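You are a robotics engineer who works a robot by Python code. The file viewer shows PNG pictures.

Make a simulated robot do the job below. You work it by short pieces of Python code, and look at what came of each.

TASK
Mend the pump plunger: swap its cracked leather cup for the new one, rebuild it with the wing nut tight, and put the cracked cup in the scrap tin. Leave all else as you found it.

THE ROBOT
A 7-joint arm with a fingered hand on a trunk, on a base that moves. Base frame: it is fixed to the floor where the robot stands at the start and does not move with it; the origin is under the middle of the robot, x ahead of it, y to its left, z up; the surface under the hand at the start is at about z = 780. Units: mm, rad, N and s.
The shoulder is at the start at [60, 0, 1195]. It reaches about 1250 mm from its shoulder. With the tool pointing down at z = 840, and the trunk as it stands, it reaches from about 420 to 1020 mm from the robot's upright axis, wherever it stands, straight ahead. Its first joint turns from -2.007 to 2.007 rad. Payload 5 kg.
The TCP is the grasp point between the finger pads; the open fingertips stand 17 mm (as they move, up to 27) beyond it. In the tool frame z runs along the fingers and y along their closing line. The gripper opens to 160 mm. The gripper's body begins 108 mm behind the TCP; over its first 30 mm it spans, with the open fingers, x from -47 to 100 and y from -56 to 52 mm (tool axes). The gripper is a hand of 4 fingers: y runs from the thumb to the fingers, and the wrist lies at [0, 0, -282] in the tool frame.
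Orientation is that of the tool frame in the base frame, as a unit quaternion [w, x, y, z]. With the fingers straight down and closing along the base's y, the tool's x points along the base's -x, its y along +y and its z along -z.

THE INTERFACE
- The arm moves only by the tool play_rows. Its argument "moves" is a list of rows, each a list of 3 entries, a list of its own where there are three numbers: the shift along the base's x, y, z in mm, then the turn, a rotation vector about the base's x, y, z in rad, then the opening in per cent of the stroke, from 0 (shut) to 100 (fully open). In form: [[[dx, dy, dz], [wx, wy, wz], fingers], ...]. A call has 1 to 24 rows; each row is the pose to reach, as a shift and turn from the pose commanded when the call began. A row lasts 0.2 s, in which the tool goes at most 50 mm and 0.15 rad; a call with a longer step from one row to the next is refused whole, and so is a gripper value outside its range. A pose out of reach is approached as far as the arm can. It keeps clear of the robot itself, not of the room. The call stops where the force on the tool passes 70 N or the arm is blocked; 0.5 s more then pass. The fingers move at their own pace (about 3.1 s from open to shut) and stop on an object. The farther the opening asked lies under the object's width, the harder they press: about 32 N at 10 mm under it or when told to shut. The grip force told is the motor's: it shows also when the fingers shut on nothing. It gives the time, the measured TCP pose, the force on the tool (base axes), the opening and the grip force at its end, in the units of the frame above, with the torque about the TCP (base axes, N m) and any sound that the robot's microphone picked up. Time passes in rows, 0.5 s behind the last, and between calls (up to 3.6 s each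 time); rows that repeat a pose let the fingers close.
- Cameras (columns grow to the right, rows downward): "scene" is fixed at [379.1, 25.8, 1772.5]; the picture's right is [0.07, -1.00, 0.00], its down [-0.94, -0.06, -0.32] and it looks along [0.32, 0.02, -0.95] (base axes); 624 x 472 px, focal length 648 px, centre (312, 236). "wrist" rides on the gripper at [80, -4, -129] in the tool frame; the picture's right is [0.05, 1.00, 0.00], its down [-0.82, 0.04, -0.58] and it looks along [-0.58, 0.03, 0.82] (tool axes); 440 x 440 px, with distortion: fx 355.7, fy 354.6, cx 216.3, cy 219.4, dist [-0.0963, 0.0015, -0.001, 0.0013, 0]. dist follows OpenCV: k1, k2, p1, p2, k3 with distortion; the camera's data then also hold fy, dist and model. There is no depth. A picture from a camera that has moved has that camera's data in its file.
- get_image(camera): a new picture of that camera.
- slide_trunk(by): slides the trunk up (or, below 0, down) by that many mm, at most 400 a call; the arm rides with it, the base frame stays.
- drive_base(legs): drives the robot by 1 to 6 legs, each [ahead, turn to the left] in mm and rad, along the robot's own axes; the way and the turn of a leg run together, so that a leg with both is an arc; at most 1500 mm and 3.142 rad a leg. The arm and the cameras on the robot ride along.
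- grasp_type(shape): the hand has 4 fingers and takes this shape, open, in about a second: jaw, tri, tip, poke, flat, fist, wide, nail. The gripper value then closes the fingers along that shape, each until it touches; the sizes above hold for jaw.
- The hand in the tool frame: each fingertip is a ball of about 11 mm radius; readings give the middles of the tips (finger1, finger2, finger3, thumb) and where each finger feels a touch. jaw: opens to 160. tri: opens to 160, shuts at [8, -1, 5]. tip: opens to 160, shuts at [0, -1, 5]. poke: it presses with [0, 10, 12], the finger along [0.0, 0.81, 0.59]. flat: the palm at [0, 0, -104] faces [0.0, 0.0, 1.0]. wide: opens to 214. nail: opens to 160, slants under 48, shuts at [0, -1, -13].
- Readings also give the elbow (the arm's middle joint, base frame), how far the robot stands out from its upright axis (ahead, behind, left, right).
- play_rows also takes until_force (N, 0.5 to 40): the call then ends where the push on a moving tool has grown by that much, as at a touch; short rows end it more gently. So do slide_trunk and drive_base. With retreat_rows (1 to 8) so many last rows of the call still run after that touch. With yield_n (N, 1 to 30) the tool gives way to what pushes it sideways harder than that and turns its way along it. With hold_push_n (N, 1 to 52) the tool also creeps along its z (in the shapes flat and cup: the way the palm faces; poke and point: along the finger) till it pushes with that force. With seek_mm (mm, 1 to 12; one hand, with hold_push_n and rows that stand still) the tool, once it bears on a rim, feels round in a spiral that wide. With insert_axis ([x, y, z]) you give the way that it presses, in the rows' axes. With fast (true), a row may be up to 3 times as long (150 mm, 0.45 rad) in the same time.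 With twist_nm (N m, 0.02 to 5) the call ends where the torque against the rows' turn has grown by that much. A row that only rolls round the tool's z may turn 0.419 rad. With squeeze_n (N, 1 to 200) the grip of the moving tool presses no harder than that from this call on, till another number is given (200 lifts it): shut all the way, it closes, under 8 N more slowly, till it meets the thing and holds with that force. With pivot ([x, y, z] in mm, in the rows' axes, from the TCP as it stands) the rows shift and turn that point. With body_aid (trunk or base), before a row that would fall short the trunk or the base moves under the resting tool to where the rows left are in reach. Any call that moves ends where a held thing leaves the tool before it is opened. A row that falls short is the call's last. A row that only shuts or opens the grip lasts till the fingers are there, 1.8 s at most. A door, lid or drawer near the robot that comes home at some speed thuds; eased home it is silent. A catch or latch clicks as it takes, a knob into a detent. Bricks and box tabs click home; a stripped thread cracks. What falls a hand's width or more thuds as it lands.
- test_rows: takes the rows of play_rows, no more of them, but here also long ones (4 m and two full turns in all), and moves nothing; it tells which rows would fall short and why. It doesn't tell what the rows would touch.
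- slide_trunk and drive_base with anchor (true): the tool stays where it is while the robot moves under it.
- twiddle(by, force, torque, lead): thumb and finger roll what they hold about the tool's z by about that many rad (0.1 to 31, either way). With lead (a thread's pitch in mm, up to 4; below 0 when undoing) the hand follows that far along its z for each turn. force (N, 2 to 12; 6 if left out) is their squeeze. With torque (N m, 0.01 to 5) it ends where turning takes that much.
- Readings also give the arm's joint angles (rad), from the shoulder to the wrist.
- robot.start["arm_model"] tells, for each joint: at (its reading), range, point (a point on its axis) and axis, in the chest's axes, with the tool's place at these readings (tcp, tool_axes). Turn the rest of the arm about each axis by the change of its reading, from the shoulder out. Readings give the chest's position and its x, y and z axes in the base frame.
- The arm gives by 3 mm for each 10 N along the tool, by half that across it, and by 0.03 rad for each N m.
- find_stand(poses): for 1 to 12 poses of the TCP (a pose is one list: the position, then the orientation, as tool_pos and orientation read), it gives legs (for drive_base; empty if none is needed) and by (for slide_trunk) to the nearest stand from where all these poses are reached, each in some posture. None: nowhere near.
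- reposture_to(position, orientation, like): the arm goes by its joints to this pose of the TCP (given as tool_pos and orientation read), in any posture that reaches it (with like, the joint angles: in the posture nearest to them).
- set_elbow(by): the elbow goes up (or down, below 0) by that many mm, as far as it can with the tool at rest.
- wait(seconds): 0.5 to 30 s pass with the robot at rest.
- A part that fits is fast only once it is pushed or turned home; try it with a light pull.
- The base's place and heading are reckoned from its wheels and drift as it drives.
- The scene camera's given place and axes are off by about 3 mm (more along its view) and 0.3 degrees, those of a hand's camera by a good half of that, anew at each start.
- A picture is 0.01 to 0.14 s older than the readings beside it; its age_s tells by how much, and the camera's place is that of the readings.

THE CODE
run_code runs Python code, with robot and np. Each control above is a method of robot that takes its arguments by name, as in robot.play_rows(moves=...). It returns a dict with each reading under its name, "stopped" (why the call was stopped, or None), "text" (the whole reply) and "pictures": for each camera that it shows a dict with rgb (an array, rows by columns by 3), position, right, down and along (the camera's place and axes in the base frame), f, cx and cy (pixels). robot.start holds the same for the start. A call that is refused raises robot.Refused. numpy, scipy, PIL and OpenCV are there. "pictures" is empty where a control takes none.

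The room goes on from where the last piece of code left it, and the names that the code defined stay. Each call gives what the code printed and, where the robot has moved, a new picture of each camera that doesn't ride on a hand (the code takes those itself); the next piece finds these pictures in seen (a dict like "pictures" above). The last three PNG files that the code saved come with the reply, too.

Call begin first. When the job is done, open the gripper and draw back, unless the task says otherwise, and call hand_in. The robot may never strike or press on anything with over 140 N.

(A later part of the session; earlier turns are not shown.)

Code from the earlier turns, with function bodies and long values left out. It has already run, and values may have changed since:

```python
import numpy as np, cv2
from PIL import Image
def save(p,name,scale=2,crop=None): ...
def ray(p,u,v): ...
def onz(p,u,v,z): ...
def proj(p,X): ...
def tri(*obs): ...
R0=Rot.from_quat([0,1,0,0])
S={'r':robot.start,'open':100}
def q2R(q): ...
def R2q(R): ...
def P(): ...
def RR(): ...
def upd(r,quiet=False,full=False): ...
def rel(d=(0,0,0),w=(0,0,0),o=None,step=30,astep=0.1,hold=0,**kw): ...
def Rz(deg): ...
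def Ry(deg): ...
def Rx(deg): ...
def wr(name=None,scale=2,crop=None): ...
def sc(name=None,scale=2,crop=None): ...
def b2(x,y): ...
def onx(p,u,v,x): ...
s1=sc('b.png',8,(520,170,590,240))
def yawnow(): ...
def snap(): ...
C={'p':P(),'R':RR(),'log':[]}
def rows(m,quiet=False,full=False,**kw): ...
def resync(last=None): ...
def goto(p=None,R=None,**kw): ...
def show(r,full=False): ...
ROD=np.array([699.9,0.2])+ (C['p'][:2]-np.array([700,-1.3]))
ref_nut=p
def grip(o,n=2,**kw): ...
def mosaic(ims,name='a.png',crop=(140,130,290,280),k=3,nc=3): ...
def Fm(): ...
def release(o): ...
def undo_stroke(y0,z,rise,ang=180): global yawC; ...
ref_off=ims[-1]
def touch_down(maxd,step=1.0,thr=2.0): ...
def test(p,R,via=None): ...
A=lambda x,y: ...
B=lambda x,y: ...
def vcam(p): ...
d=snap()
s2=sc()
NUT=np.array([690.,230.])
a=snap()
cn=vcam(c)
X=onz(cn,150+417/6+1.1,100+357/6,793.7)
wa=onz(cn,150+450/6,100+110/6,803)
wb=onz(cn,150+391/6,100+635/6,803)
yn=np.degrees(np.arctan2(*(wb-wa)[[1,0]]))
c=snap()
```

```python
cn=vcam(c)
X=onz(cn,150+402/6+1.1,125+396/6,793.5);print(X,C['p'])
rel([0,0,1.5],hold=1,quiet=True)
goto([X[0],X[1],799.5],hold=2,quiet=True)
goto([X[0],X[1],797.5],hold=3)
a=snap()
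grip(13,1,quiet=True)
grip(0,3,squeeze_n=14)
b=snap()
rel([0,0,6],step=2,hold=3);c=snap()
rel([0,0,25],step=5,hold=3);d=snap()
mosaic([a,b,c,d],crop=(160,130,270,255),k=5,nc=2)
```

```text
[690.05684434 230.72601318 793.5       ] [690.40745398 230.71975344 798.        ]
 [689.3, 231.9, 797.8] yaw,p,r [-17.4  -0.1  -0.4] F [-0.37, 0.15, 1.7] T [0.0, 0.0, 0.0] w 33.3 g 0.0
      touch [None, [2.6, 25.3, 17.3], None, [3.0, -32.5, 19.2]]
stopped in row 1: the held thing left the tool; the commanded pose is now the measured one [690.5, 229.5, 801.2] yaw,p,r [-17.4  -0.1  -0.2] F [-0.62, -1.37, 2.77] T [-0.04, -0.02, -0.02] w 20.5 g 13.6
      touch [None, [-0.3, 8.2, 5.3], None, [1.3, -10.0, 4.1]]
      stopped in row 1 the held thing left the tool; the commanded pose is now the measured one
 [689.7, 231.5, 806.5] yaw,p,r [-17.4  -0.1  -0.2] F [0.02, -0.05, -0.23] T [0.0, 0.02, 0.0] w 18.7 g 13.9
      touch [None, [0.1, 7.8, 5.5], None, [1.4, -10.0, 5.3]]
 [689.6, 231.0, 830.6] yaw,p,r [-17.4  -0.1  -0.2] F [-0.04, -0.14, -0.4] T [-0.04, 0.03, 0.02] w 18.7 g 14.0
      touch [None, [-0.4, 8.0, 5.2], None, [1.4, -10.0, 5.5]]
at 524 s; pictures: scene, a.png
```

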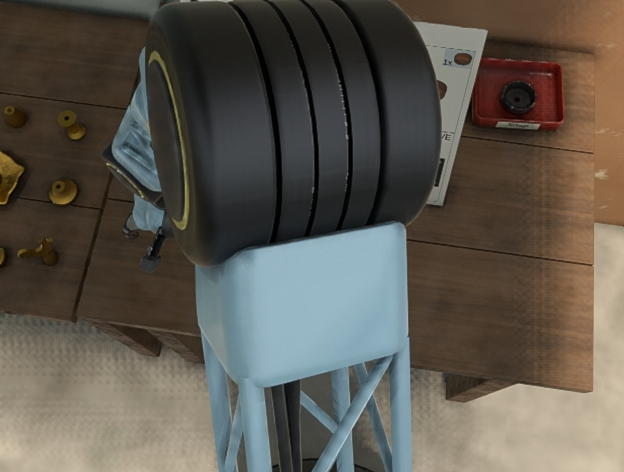

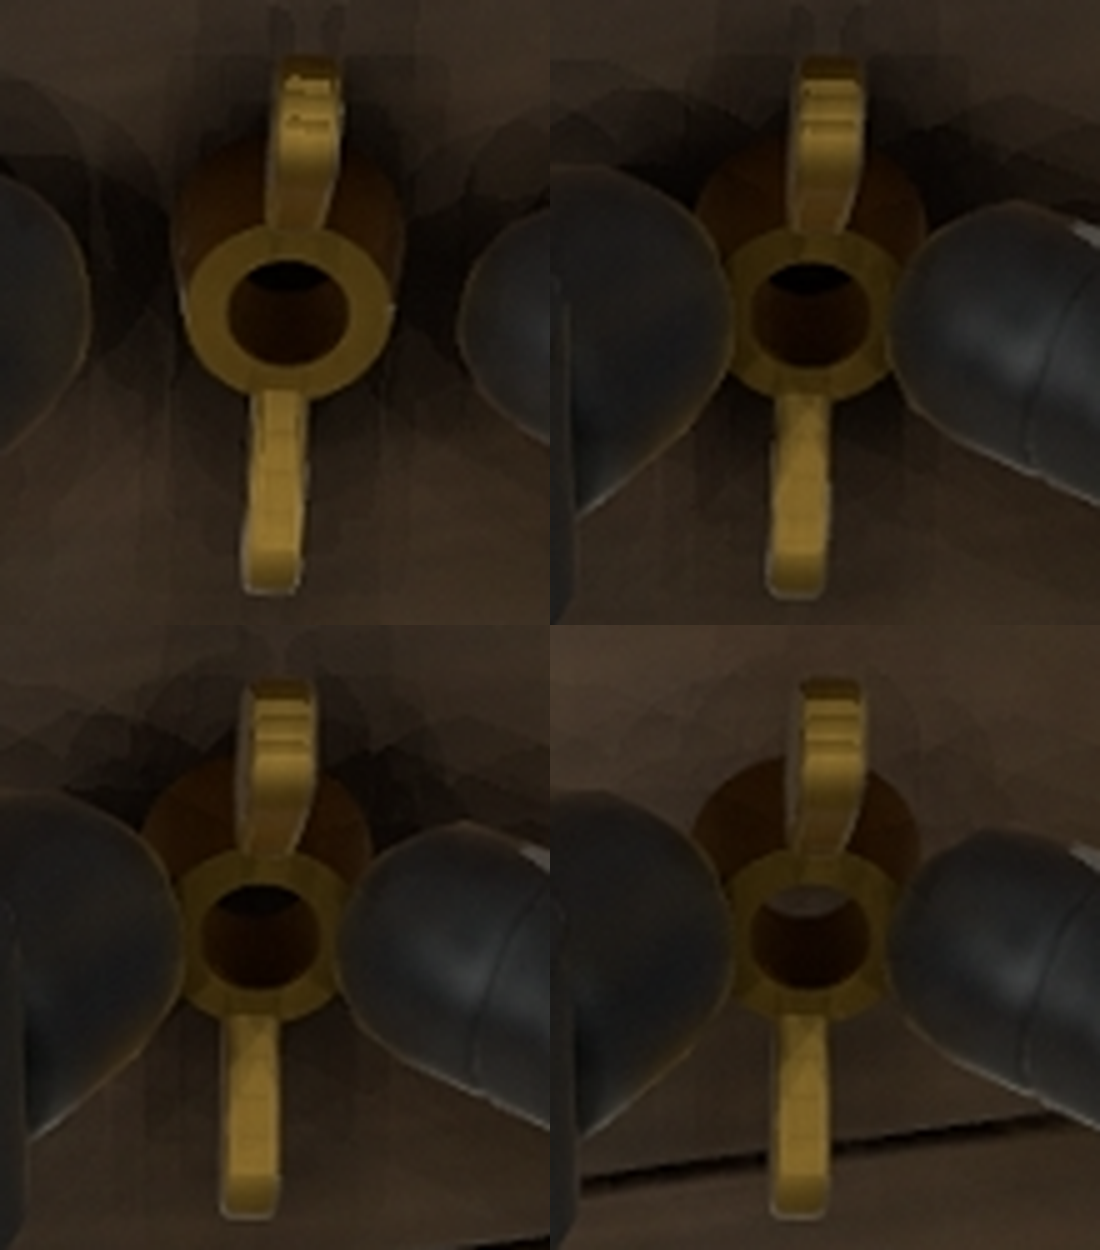

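```python
print(S['r']['text'])
e=snap()
mosaic([ref_off,e],crop=(160,130,270,255),k=6,nc=2)
```

```text
clock: 523.9
tool_pos: [689.6, 231.0, 830.6]
orientation: [0.001, 0.151, 0.989, -0.002]
force: [0.6, -0.1, 0.5]
mean force: [-0.04, -0.14, -0.4]
ft_torque: [-0.04, 0.03, 0.02]
width: 18.7
grip_force: 14.0
shape: tip
fingertips: [[30.6, 94.6, 3.9], [0.0, 16.0, 5.3], [-30.2, 95.2, 4.7], [0.5, -19.4, 3.3]]
touch: [-, [-0.4, 8.0, 5.2], -, [1.4, -10.0, 5.5]]
joint angles: [-0.089, 0.829, 0.38, 1.951, -0.641, 0.485, -0.33]
elbow: [524.0, 51.4, 1504.4]
joints allow a turn about the tool's z of: [4.887, -3.142]
trunk travel left (down, up): [-550.0, 440.0]
robot x, y, heading: [68.4, 2.7, 0.001]
stands out: [690.0, 310.0, 350.0, 350.0]
chest position: [71.3, 0.7, 1196.5]
chest axes: [[1.0, -0.0009, -0.0001], [0.0009, 1.0, -0.0002], [0.0001, 0.0002, 1.0]]
at 524 s; pictures: a.png
```

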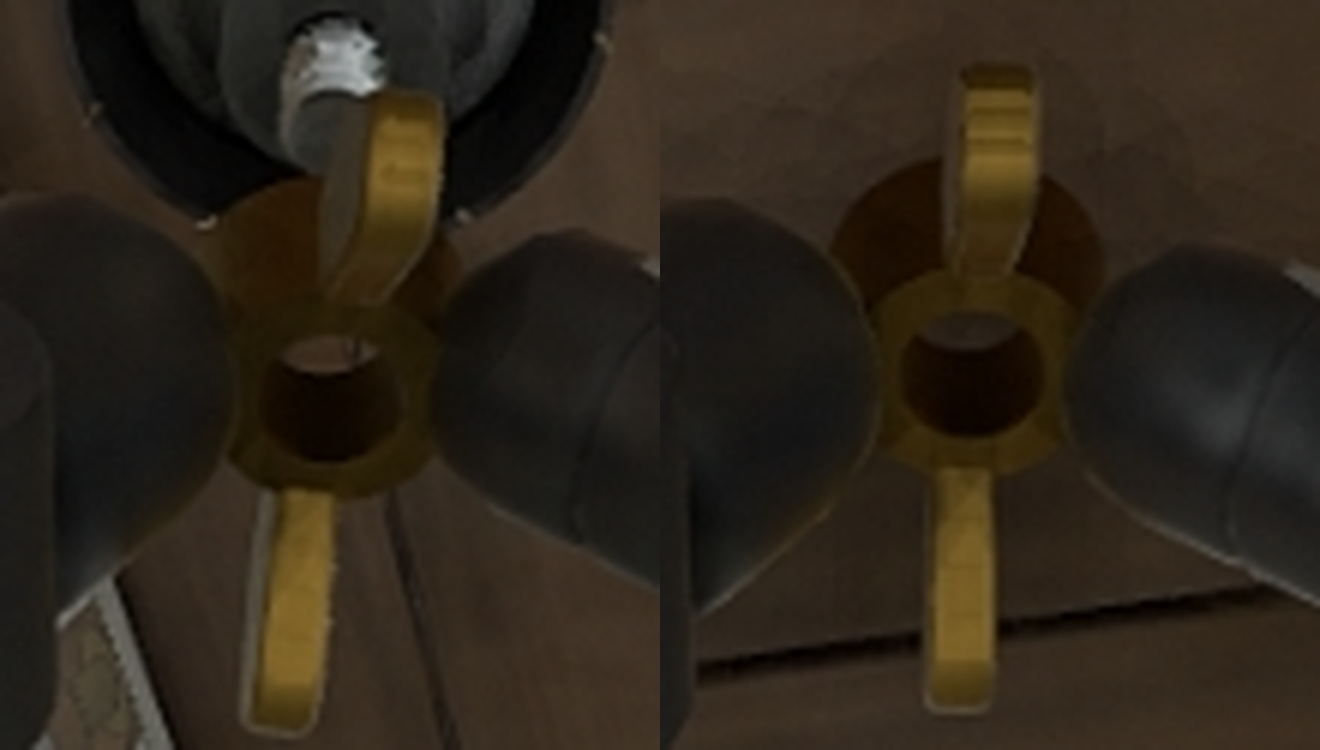

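```python
for z in (880,940,1000,1060): goto([690,230,z],step=15,hold=2,quiet=True)
for y in (170,110,50): goto([695,y,1060],R0,step=15,hold=2,quiet=True)
goto([ROD[0],ROD[1]+1.4,1060],R0,step=15,hold=3)
resync()
goto([ROD[0],ROD[1]+1.4,1060],R0,hold=3)
a=vcam(snap())
print(proj(a,[[*ROD,1002.7]]))
goto([ROD[0],ROD[1]+1.4,1040],R0,step=5,hold=3)
b=vcam(snap())
print(proj(b,[[*ROD,1002.7]]))
mosaic([a,b],crop=(175,115,255,235),k=8,nc=2)
```

```text
[698.7, 2.3, 1059.8] yaw,p,r [-0.3  0.  -0.2] F [-0.01, -0.27, -0.52] T [0.01, -0.03, 0.0] w 16.9 g 13.6
      touch [None, [0.0, 7.5, 6.0], None, [0.6, -9.9, 5.4]]
resync n 10 [-0.87  1.35 -0.62] [-0.08 -0.   -0.13] sd [0.4  0.63 0.45] [0.1  0.   0.16]
 [699.1, 1.7, 1059.5] yaw,p,r [ 0.1 -0.  -0.2] F [-0.03, -0.4, -0.12] T [-0.04, 0.01, 0.0] w 16.9 g 13.7
      touch [None, [-0.1, 7.9, 6.4], None, [1.2, -10.5, 4.8]]
[[217.07547198 146.5311844 ]]
 [699.5, 1.4, 1039.7] yaw,p,r [ 0.1 -0.  -0.2] F [0.51, 0.0, -0.71] T [-0.01, 0.0, -0.01] w 16.9 g 14.0
      touch [None, [0.4, 7.5, 5.5], None, [1.4, -10.7, 5.0]]
[[213.54449443 160.03666378]]
at 538 s; pictures: scene, a.png
```

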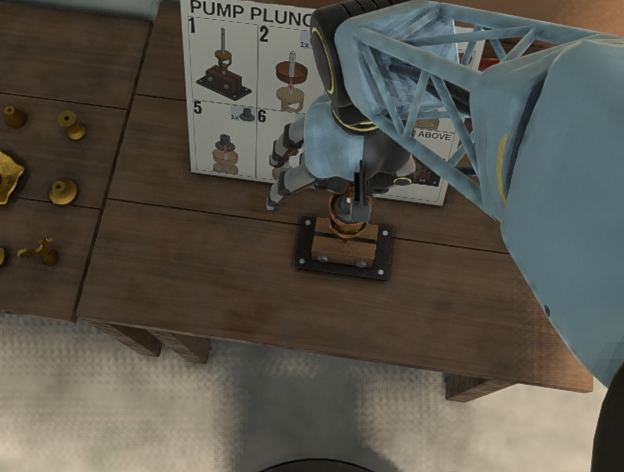

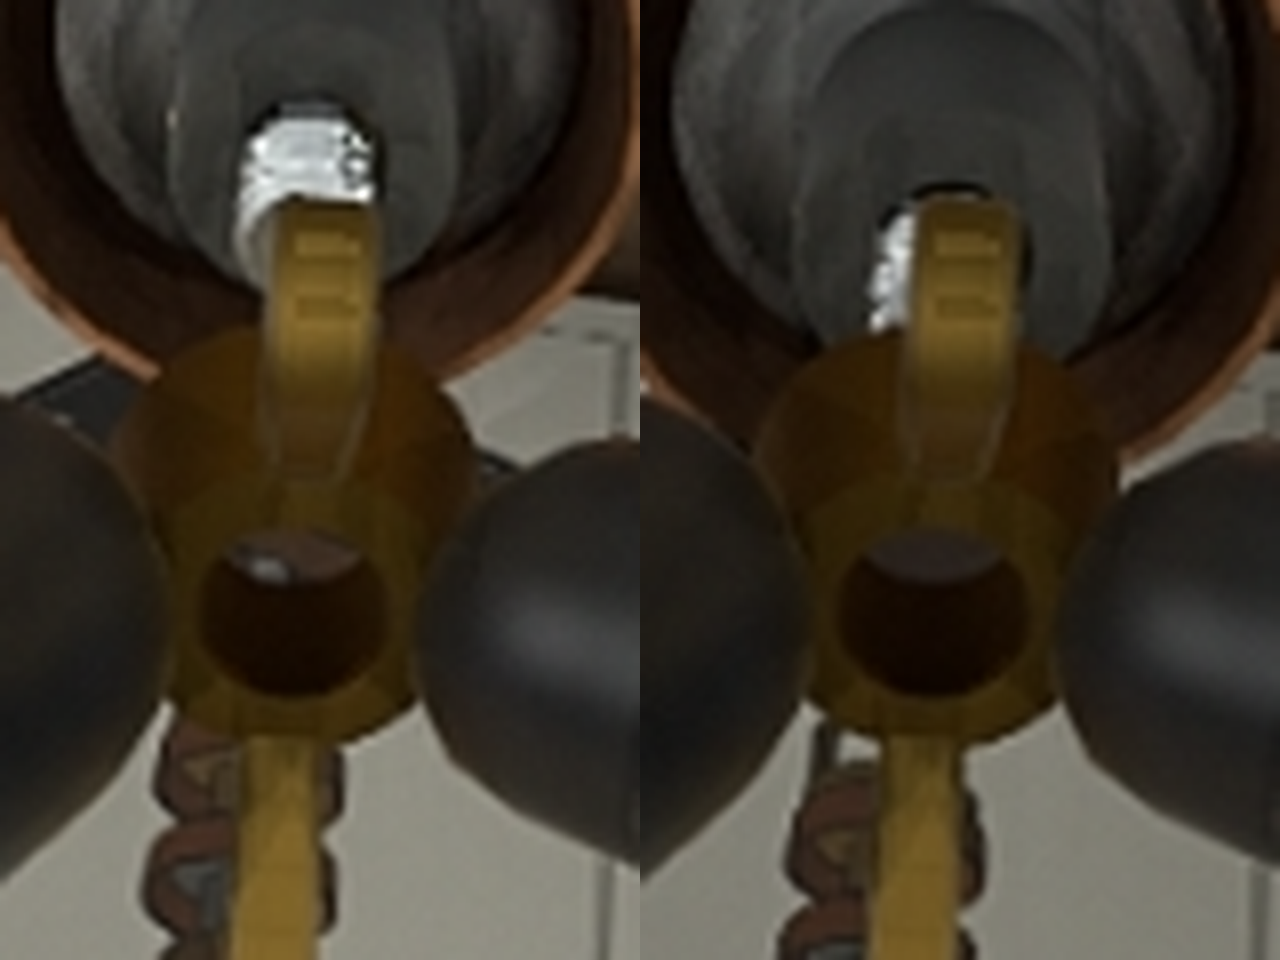

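```python
goto([ROD[0],ROD[1]+1.6,1026],R0,step=3,hold=3)
a=snap()
touch_down(16,step=1,thr=1.2)
show(S['r'])
b=snap()
mosaic([a,b],crop=(175,125,255,245),k=8,nc=2)
```

```text
[700.4, 1.9, 1025.1] yaw,p,r [ 0.1 -0.  -0.2] F [0.11, 0.18, -0.63] T [0.02, 0.0, 0.03] w 16.9 g 13.9
      touch [None, [-0.3, 7.7, 6.1], None, [1.8, -10.3, 5.3]]
   z 1025.0 1025.0 [ 0.1  0.1 -0.7]
   z 1024.0 1022.4 [-0.2 -0.5 -0.2]
   z 1023.0 1022.5 [-0.1  0.2 -0.2]
   z 1022.0 1022.4 [-0.   0.3 -0.8]
   z 1021.0 1021.6 [ 0.2  0.3 -0.3]
   z 1020.0 1020.7 [0.3 0.3 0.4]
   z 1019.0 1019.1 [ 1.   0.3 -0. ]
   z 1018.0 1018.8 [ 0.6  0.2 -0.4]
   z 1017.0 1016.7 [ 0.3 -0.3 -0.8]
   z 1016.0 1014.9 [ 0.4 -0.3 -0.8]
   z 1015.0 1014.1 [-0.2  0.1 -0.8]
   z 1014.0 1014.1 [ 0.2  0.  -0.6]
   z 1013.0 1012.7 [ 0.9  0.  -0.2]
   z 1012.0 1011.8 [ 2.2 -0.4 -1.5]
   z 1011.0 1011.6 [ 2.6 -0.   0. ]
   z 1010.0 1011.3 [ 2.3 -0.1  2.5]
 [700.8, 0.6, 1011.3] yaw,p,r [ 0.1 -0.1 -0.1] F [2.29, -0.11, 2.46] T [0.05, -0.05, 0.0] w 15.7 g 14.5
      touch [None, [-0.1, 8.3, 5.9], None, [0.3, -11.3, 4.7]]
at 554 s; pictures: scene, a.png
```

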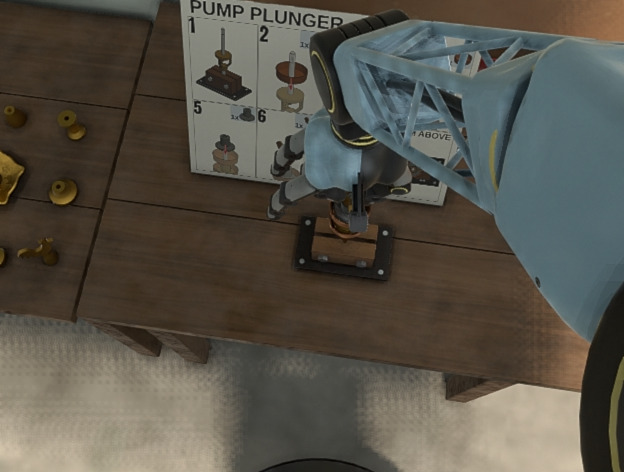

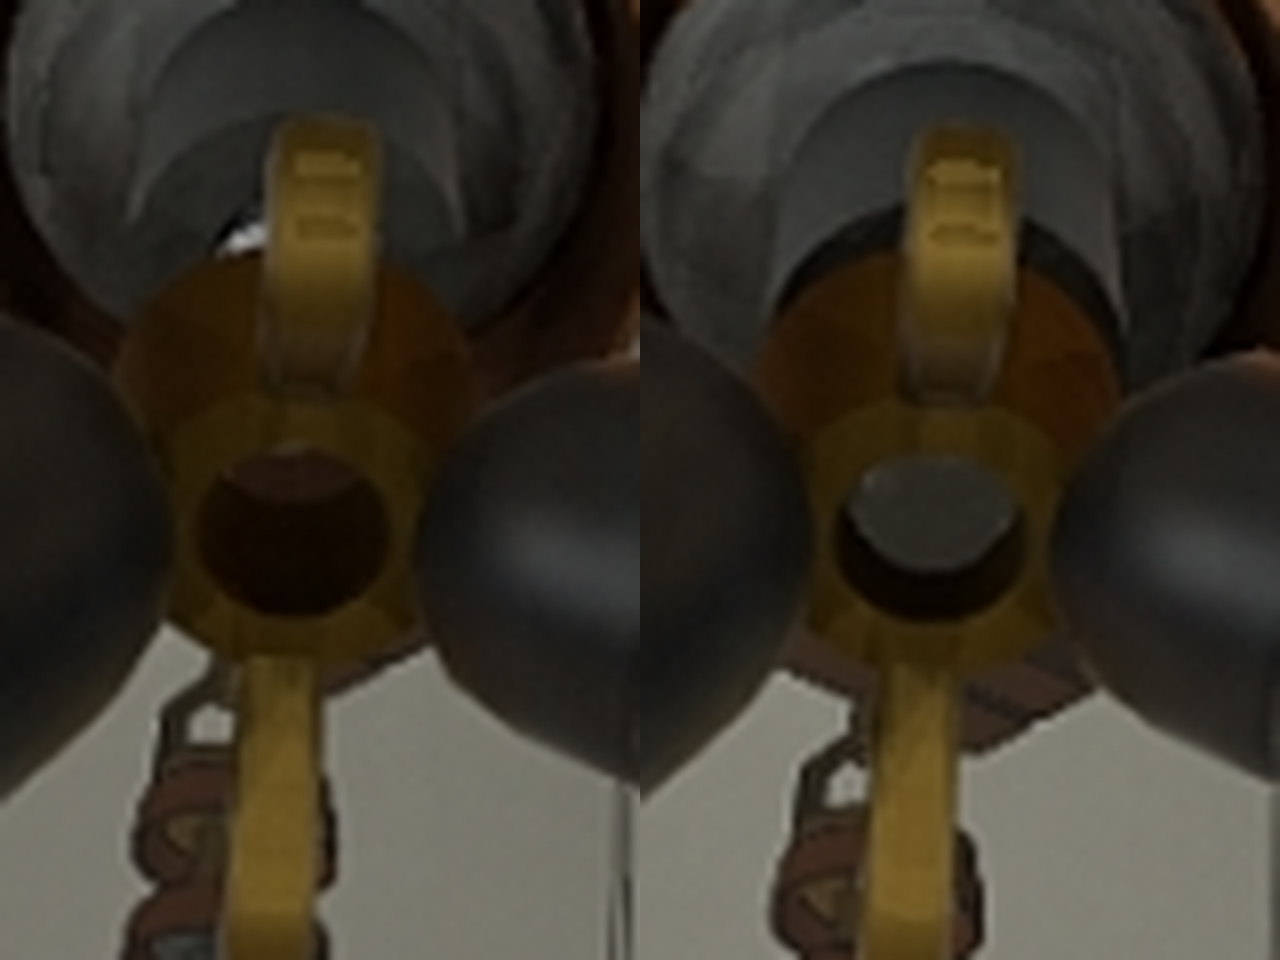

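```python
ROD=ROD+np.array([0.4,0.1])
def screw(y0,y1,z0,z1,off=0.0,o=0,dstep=8,hold=3,**kw):
    n=int(np.ceil(abs(y1-y0)/dstep));pts=[]
    for i in range(1,n+1):
        y=y0+(y1-y0)*i/n
        pts.append((np.r_[ROD,z0+(z1-z0)*i/n]+Rz(y).apply([0,off,0]),y))
    yb=y0
    while pts:
        ch,pts=pts[:20],pts[20:]
        m=[[p-C['p'],[0,0,np.radians(y-yb)],o] for p,y in ch]
        if not pts: m+=[m[-1]]*hold
        r=rows(m,quiet=True,**kw);yb=ch[-1][1]
        if r['stopped']: break
    show(r);return r
ims=[];z=1010.0
for y in (0,-60,-120):
    screw(y,y-60,z,z-0.25,off=1.5);z-=0.25
    ims.append(snap())
f0=Fm()[2]
rel([0,0,2.5],hold=4);print('pull',Fm()[2]-f0,Fm()[2])
rel([0,0,-1.5],hold=3)
ims.append(snap())
mosaic(ims,crop=(160,125,270,255),k=5,nc=2)
```

```text
[701.8, 0.7, 1008.8] yaw,p,r [-60.   -0.    0.3] F [0.26, -0.66, 3.42] T [-0.02, 0.01, 0.02] w 15.7 g 13.6
      touch [None, [0.7, 7.8, 6.8], None, [-1.8, -10.4, 4.4]]
 [700.0, -1.1, 1011.6] yaw,p,r [-120.    -0.2   -0. ] F [2.07, -0.7, 3.29] T [-0.01, -0.04, 0.02] w 15.7 g 14.6
      touch [None, [0.3, 7.2, 6.5], None, [-0.8, -10.3, 4.7]]
 [700.7, -1.2, 1010.5] yaw,p,r [-180.    -0.2    0.2] F [-0.27, -0.49, 0.94] T [0.01, -0.01, 0.01] w 15.0 g 13.9
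      touch [None, [0.2, 7.6, 6.0], None, [-0.6, -10.0, 5.8]]
 [700.7, -1.2, 1011.0] yaw,p,r [-180.    -0.2    0.2] F [-0.6, -0.28, -2.08] T [0.01, 0.02, 0.05] w 14.9 g 13.8
      touch [None, [0.0, 7.8, 6.2], None, [-0.3, -10.4, 6.1]]
pull -3.02 -2.08
 [700.7, -1.2, 1010.7] yaw,p,r [-180.    -0.2    0.2] F [-0.76, -0.62, -0.34] T [0.01, 0.0, 0.01] w 14.9 g 13.7
      touch [None, [0.1, 8.1, 5.9], None, [0.1, -10.2, 5.9]]
at 563 s; pictures: scene, a.png
```

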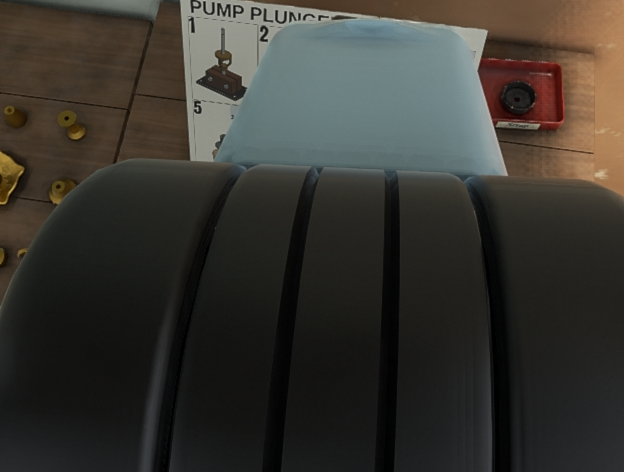

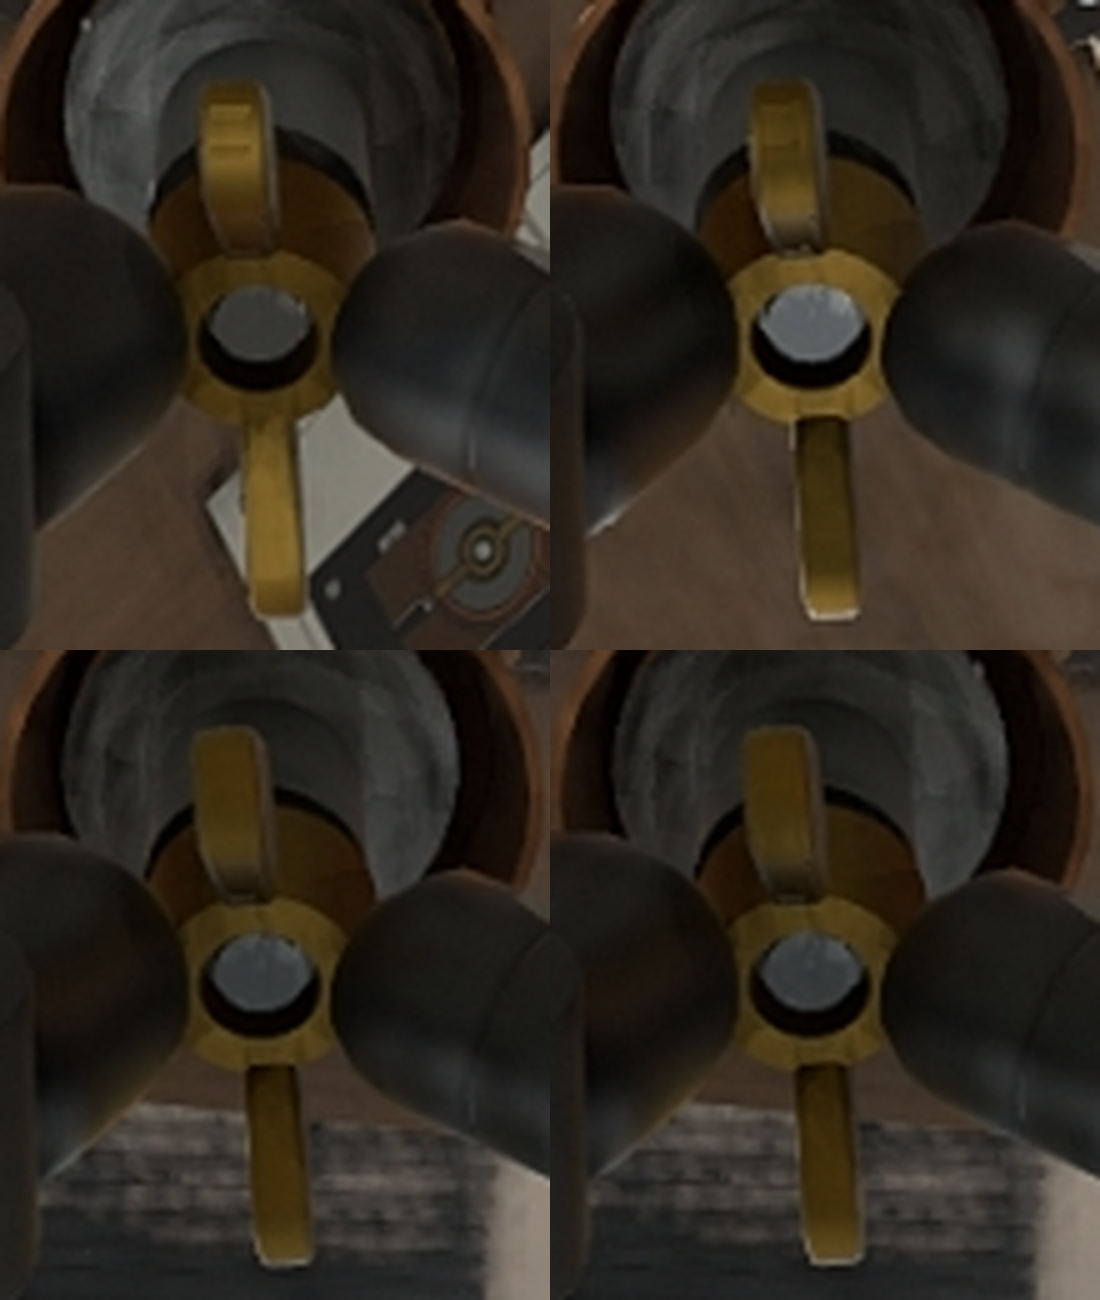

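```python
release(42)
yawC=-180
def do_stroke(y0,z,ang=186,drop=0.75,sq=20):
    global yawC
    rel(w=[0,0,np.radians(y0-yawC)],o=42,astep=0.14,quiet=True)
    goto([*ROD,z],hold=1,quiet=True)
    grip(16,1,quiet=True);pre=snap()
    grip(0,3,squeeze_n=sq,quiet=True)
    y=y0;n=4
    for i in range(n):
        screw(y,y-ang/n,z-drop*i/n,z-drop*(i+1)/n);y-=ang/n
        if S['r']['ft_torque'][2]>0.13: 
            yawC=y;return True,pre,snap()
    yawC=y
    post=snap()
    release(42)
    return False,pre,post
ims=[];zg=1005.0;tin_=0.47
for k in range(3):
    t,a,b=do_stroke(12,zg);zg-=0.75;tin_+=.5
    ims+=[a,b]
    if t: print('TIGHTENING');break
mosaic(ims)
```

```text
[700.3, -1.3, 1005.1] yaw,p,r [-34.2  -0.    0.1] F [-0.38, -0.44, 0.25] T [0.04, -0.02, 0.03] w 17.2 g 19.9
      touch [None, [-0.9, 9.4, 5.8], None, [-0.1, -9.2, 5.0]]
 [700.1, -1.1, 1005.0] yaw,p,r [-80.7  -0.1   0.2] F [-0.64, -0.38, 0.45] T [0.01, -0.05, 0.04] w 17.3 g 20.1
      touch [None, [-0.8, 10.3, 5.8], None, [0.4, -8.2, 5.3]]
 [700.2, -0.8, 1004.9] yaw,p,r [-1.273e+02 -2.000e-01 -1.000e-01] F [-0.21, 0.76, -0.19] T [-0.05, -0.03, 0.06] w 17.3 g 19.9
      touch [None, [-1.1, 10.2, 5.3], None, [0.4, -9.3, 5.1]]
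 [700.6, 1.0, 1003.5] yaw,p,r [-1.739e+02 -1.000e-01 -1.000e-01] F [0.21, -0.63, 0.19] T [-0.03, 0.03, 0.05] w 16.8 g 19.9
      touch [None, [0.7, 9.4, 5.5], None, [-0.1, -8.9, 4.9]]
 [701.3, -0.1, 1003.3] yaw,p,r [-34.3  -0.1   0.1] F [2.43, 0.53, 0.14] T [0.0, -0.02, 0.02] w 14.2 g 20.1
      touch [None, [0.0, 10.0, 7.1], None, [1.0, -9.7, 4.9]]
 [699.5, 0.6, 1004.0] yaw,p,r [-80.8  -0.2   0. ] F [2.47, -0.18, -0.06] T [0.02, -0.04, 0.03] w 14.2 g 20.5
      touch [None, [-0.5, 9.6, 6.4], None, [1.0, -10.0, 5.5]]
 [699.4, 0.4, 1003.9] yaw,p,r [-1.275e+02 -3.000e-01 -1.000e-01] F [-0.22, -0.37, 0.44] T [-0.03, -0.04, 0.05] w 14.2 g 20.1
      touch [None, [-0.1, 10.9, 7.6], None, [1.3, -9.9, 4.5]]
 [699.2, 0.3, 1003.8] yaw,p,r [-173.6    0.    -0. ] F [-0.07, -0.77, 0.55] T [-0.01, 0.05, 0.04] w 14.2 g 20.3
      touch [None, [0.2, 9.8, 7.6], None, [1.4, -10.2, 4.8]]
 [699.2, 0.9, 1004.1] yaw,p,r [-34.4  -0.1  -0. ] F [0.08, 0.23, 0.42] T [0.03, 0.0, 0.02] w 15.0 g 19.8
      touch [None, [0.4, 10.3, 7.9], None, [-0.1, -10.0, 5.0]]
 [699.5, 0.9, 1004.0] yaw,p,r [-80.9   0.    0.2] F [-0.14, -0.27, 0.28] T [0.01, -0.02, 0.03] w 15.0 g 20.2
      touch [None, [0.0, 10.6, 6.1], None, [0.1, -10.3, 5.1]]
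 [699.4, 0.8, 1003.9] yaw,p,r [-1.274e+02 -1.000e-01 -1.000e-01] F [0.51, 0.01, 0.77] T [-0.02, -0.04, 0.03] w 14.3 g 20.3
      touch [None, [0.0, 9.2, 7.9], None, [0.3, -8.3, 4.6]]
 [699.5, 0.6, 1003.8] yaw,p,r [-1.739e+02 -2.000e-01 -1.000e-01] F [1.17, -0.56, 0.71] T [-0.03, -0.01, 0.03] w 14.3 g 20.0
      touch [None, [-0.1, 9.2, 7.6], None, [0.4, -9.0, 5.6]]
at 624 s; pictures: scene, a.png
```

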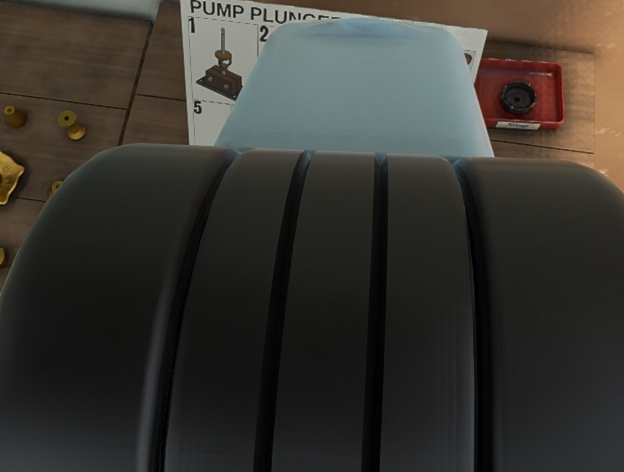

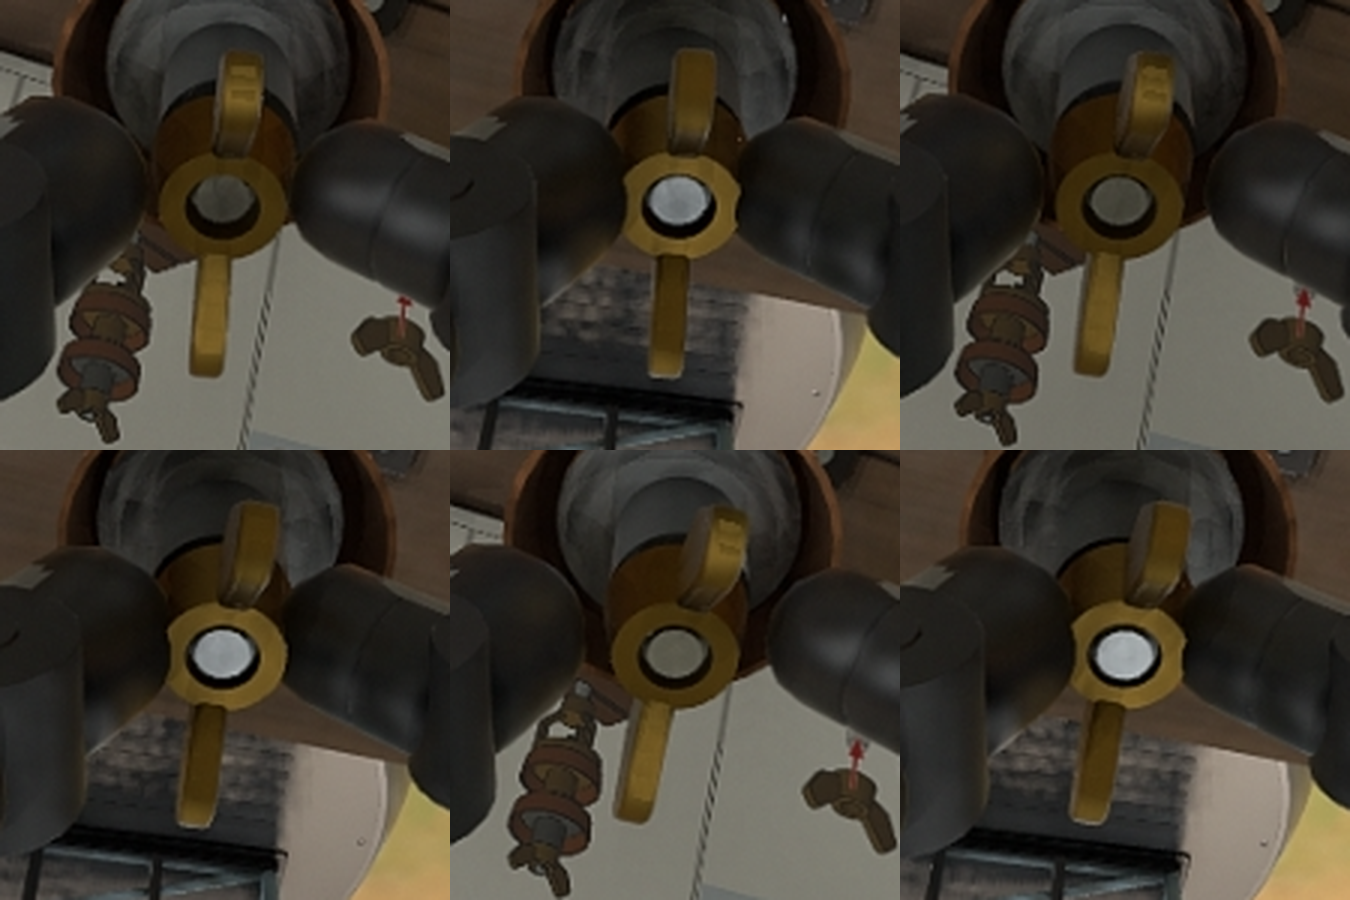

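```python
ims=[]
for k in range(3):
    t,a,b=do_stroke(-3,zg,ang=184);zg-=0.75;tin_+=.5
    ims+=[a,b]
    if t: print('TIGHTENING');break
mosaic(ims)
print(tin_,zg)
```

```text
[700.8, -1.3, 1002.3] yaw,p,r [-49.   -0.    0.1] F [-0.18, -0.18, -0.12] T [0.03, -0.04, 0.06] w 13.7 g 20.0
      touch [None, [-0.5, 10.5, 7.1], None, [-1.1, -10.2, 5.4]]
 [702.0, 0.3, 1001.4] yaw,p,r [-94.9  -0.    0.3] F [0.07, -0.23, 0.1] T [0.01, -0.03, 0.03] w 13.7 g 20.4
      touch [None, [1.4, 10.0, 6.5], None, [-1.1, -10.0, 5.1]]
 [702.0, 0.1, 1001.3] yaw,p,r [-140.8   -0.2   -0.2] F [0.39, 0.62, 0.46] T [-0.02, -0.05, 0.04] w 13.6 g 19.7
      touch [None, [0.7, 9.5, 7.1], None, [-0.5, -9.8, 4.8]]
 [701.8, -0.1, 1001.3] yaw,p,r [ 1.731e+02 -1.000e-01 -2.000e-01] F [1.62, -0.33, 0.59] T [-0.05, 0.01, 0.03] w 13.7 g 20.5
      touch [None, [0.9, 10.5, 6.7], None, [-1.6, -10.2, 4.4]]
 [701.0, 0.2, 1000.4] yaw,p,r [-48.9   0.   -0.1] F [-0.77, 0.21, 0.23] T [0.04, -0.05, 0.05] w 14.0 g 19.8
      touch [None, [0.9, 9.6, 6.9], None, [-0.6, -10.4, 5.2]]
 [701.2, 0.4, 1000.0] yaw,p,r [-94.9  -0.    0.2] F [-0.77, -0.08, -0.31] T [-0.03, -0.03, 0.02] w 14.0 g 19.9
      touch [None, [-0.2, 10.1, 6.9], None, [-0.8, -9.8, 5.0]]
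 [701.2, 0.4, 1000.1] yaw,p,r [-1.41e+02 -1.00e-01  1.00e-01] F [2.35, 0.37, -0.39] T [-0.03, -0.03, 0.06] w 13.9 g 20.0
      touch [None, [-0.4, 10.5, 6.9], None, [0.1, -9.0, 5.3]]
 [700.6, 2.4, 1001.8] yaw,p,r [ 1.73e+02  1.00e-01 -1.00e-01] F [1.7, -0.29, 0.02] T [-0.02, -0.03, 0.03] w 13.9 g 20.2
      touch [None, [0.4, 10.0, 6.8], None, [0.2, -8.9, 5.4]]
 [700.5, 0.4, 1000.9] yaw,p,r [-48.9   0.1  -0.2] F [2.99, -0.56, -0.02] T [0.09, -0.08, 0.05] w 14.9 g 20.7
      touch [None, [0.5, 8.6, 7.6], None, [0.1, -10.8, 5.1]]
 [700.5, -0.1, 1000.7] yaw,p,r [-95.3  -0.1   0.1] F [2.64, -2.02, 0.31] T [-0.01, -0.08, 0.04] w 14.9 g 20.2
      touch [None, [0.2, 9.0, 7.0], None, [-0.2, -10.3, 4.6]]
 [701.3, -0.3, 999.5] yaw,p,r [-1.412e+02 -0.000e+00 -1.000e-01] F [0.38, -2.81, 0.08] T [-0.03, -0.04, 0.05] w 14.8 g 19.8
      touch [None, [-0.1, 9.0, 6.8], None, [0.3, -9.5, 5.5]]
 [701.0, -0.3, 999.4] yaw,p,r [173.1   0.   -0.2] F [-0.24, -1.84, 0.2] T [-0.04, 0.02, 0.06] w 14.8 g 20.7
      touch [None, [-0.2, 8.8, 7.2], None, [0.4, -9.3, 5.7]]
3.4699999999999998 1000.5
at 680 s; pictures: scene, a.png
```

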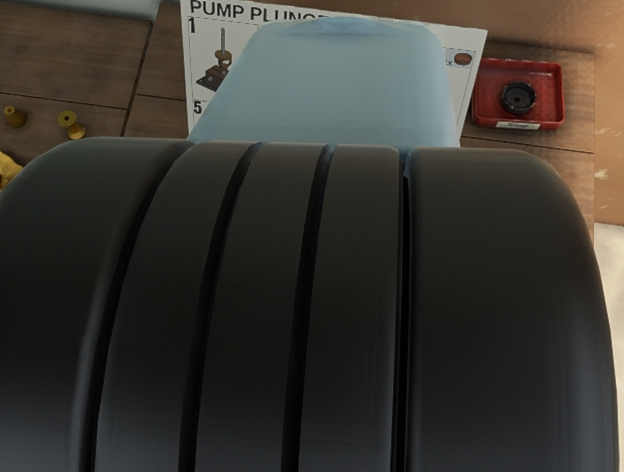

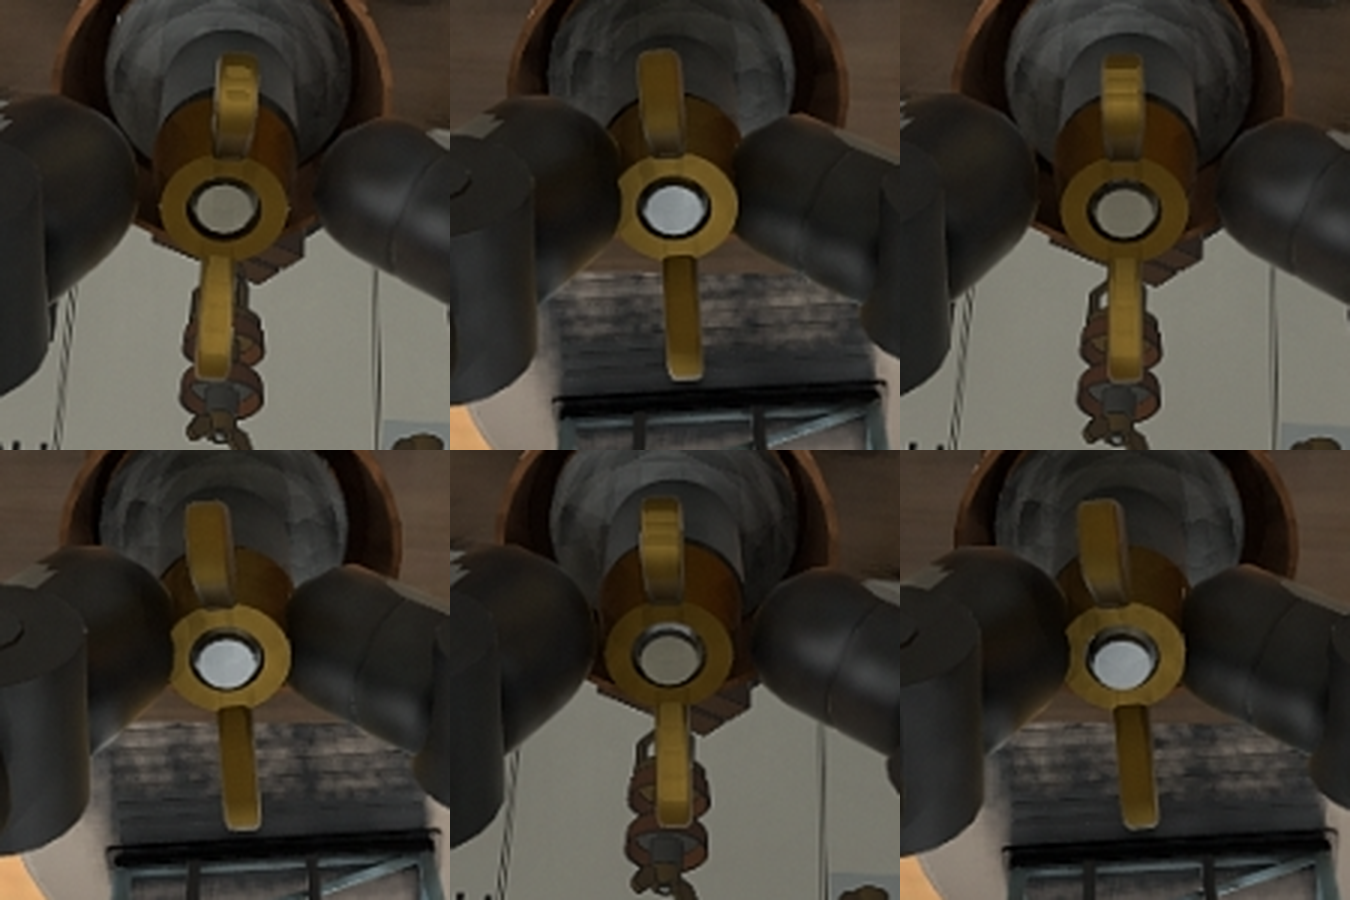

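```python
def tz(n=4):
    v=[]
    for i in range(n):
        r=robot.wait(seconds=0.5);v.append(r['ft_torque'][2])
    S['r']=r
    return float(np.mean(v))
def fine_stroke(y0,z,total=180,step=15,lim=0.12,sq=25):
    global yawC
    rel(w=[0,0,np.radians(y0-yawC)],o=42,astep=0.14,quiet=True);yawC=y0
    goto([*ROD,z],hold=1,quiet=True)
    grip(16,1,quiet=True);ims=[snap()]
    grip(0,3,squeeze_n=sq,quiet=True)
    for i in range(int(total/step)):
        rel([0,0,-1.5*step/360],[0,0,-np.radians(step)],astep=0.07,hold=1,quiet=True);yawC-=step
        t=tz(3);print(yawC,round(t,3),Fm())
        ims.append(snap())
        if t>lim: return True,ims
    return False,ims
t,ims=fine_stroke(2,1000.5)
mosaic([ims[0]]+ims[-5:])
```

```text
-13 0.04 [-0.58 -0.33  0.22]
-28 0.047 [-0.84 -0.87  0.2 ]
-43 0.027 [-0.41 -0.98  0.74]
-58 0.033 [-0.25 -0.34  0.31]
-73 0.03 [ 0.32 -0.26  0.22]
-88 0.053 [-0.4  -0.84  0.  ]
-103 0.017 [-0.04  0.06  0.35]
-118 0.027 [-0.47 -0.35  0.16]
-133 0.037 [ 0.15 -0.15  0.69]
-148 0.053 [-0.87 -0.44  0.24]
-163 0.043 [1.92 1.11 7.66]
-178 0.063 [2.42 0.9  8.66]
at 721 s; pictures: scene, a.png
```

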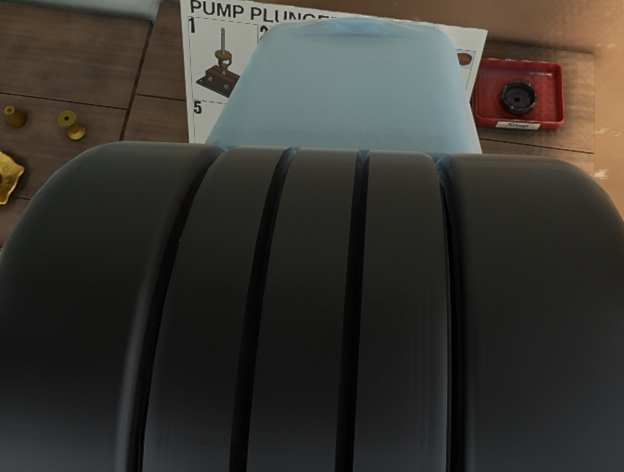

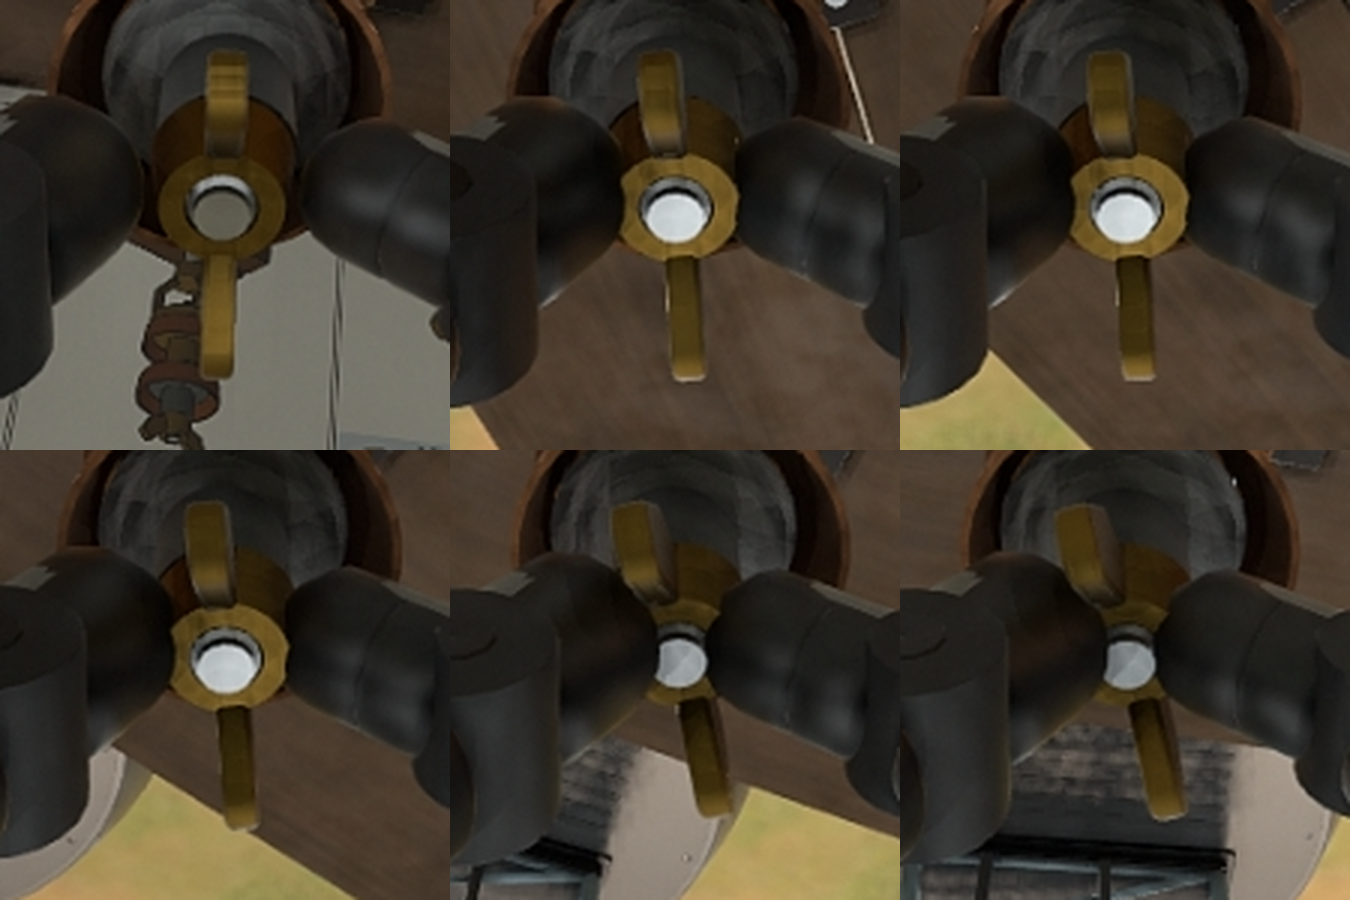

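```python
print(S['r']['text'])
a=snap()
grip(42,3)
b=snap()
print(S['r']['text'])
mosaic([ims[-3],a,b,ref_nut],crop=(140,130,290,280),k=4,nc=2)
```

```text
clock: 721.2
tool_pos: [701.3, 1.0, 1001.6]
orientation: [0.002, 1.0, 0.017, 0.002]
force: [1.6, 1.0, 8.2]
mean force: [2.42, 0.9, 8.66]
ft_torque: [-0.1, -0.04, 0.04]
width: 14.4
grip_force: 24.7
shape: tip
fingertips: [[29.4, 95.7, 4.3], [0.1, 13.4, 3.9], [-30.2, 95.1, 5.1], [0.4, -14.7, 2.0]]
touch: [-, [-0.5, 10.6, 10.0], -, [-0.3, -9.4, 3.1]]
joint angles: [-0.127, 0.461, -0.148, 2.04, 0.103, 0.644, 1.443]
elbow: [391.2, 25.4, 1624.8]
trunk travel left (down, up): [-550.0, 440.0]
robot x, y, heading: [68.4, 2.7, 0.001]
stands out: [737.0, 310.0, 350.0, 350.0]
chest position: [70.6, -0.0, 1197.0]
chest axes: [[1.0, -0.0009, 0.0001], [0.0009, 1.0, -0.0002], [-0.0001, 0.0002, 1.0]]
 [702.3, 0.7, 1004.9] yaw,p,r [-178.1   -0.2   -0.2] F [-0.29, -0.03, -1.15] T [0.0, 0.0, -0.01] w 66.5 g 0.0
clock: 724.2
tool_pos: [702.3, 0.7, 1004.9]
orientation: [0.002, 1.0, 0.017, 0.002]
force: [0.9, -0.1, -0.9]
mean force: [-0.29, -0.03, -1.15]
ft_torque: [0.0, 0.0, -0.01]
width: 66.5
grip_force: 0.0
shape: tip
fingertips: [[30.2, 124.2, -15.1], [0.3, 44.4, 5.6], [-30.0, 123.8, -14.9], [0.5, -46.7, 4.4]]
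joint angles: [-0.129, 0.456, -0.15, 2.04, 0.103, 0.649, 1.445]
elbow: [386.8, 27.1, 1624.9]
joints allow a turn about the tool's z of: [2.443, -5.585]
trunk travel left (down, up): [-549.0, 441.0]
robot x, y, heading: [68.4, 2.7, 0.001]
stands out: [737.0, 310.0, 350.0, 350.0]
chest position: [70.8, -0.1, 1197.0]
chest axes: [[1.0, -0.0009, -0.0001], [0.0009, 1.0, -0.0001], [0.0001, 0.0001, 1.0]]
at 724 s; pictures: scene, a.png
```

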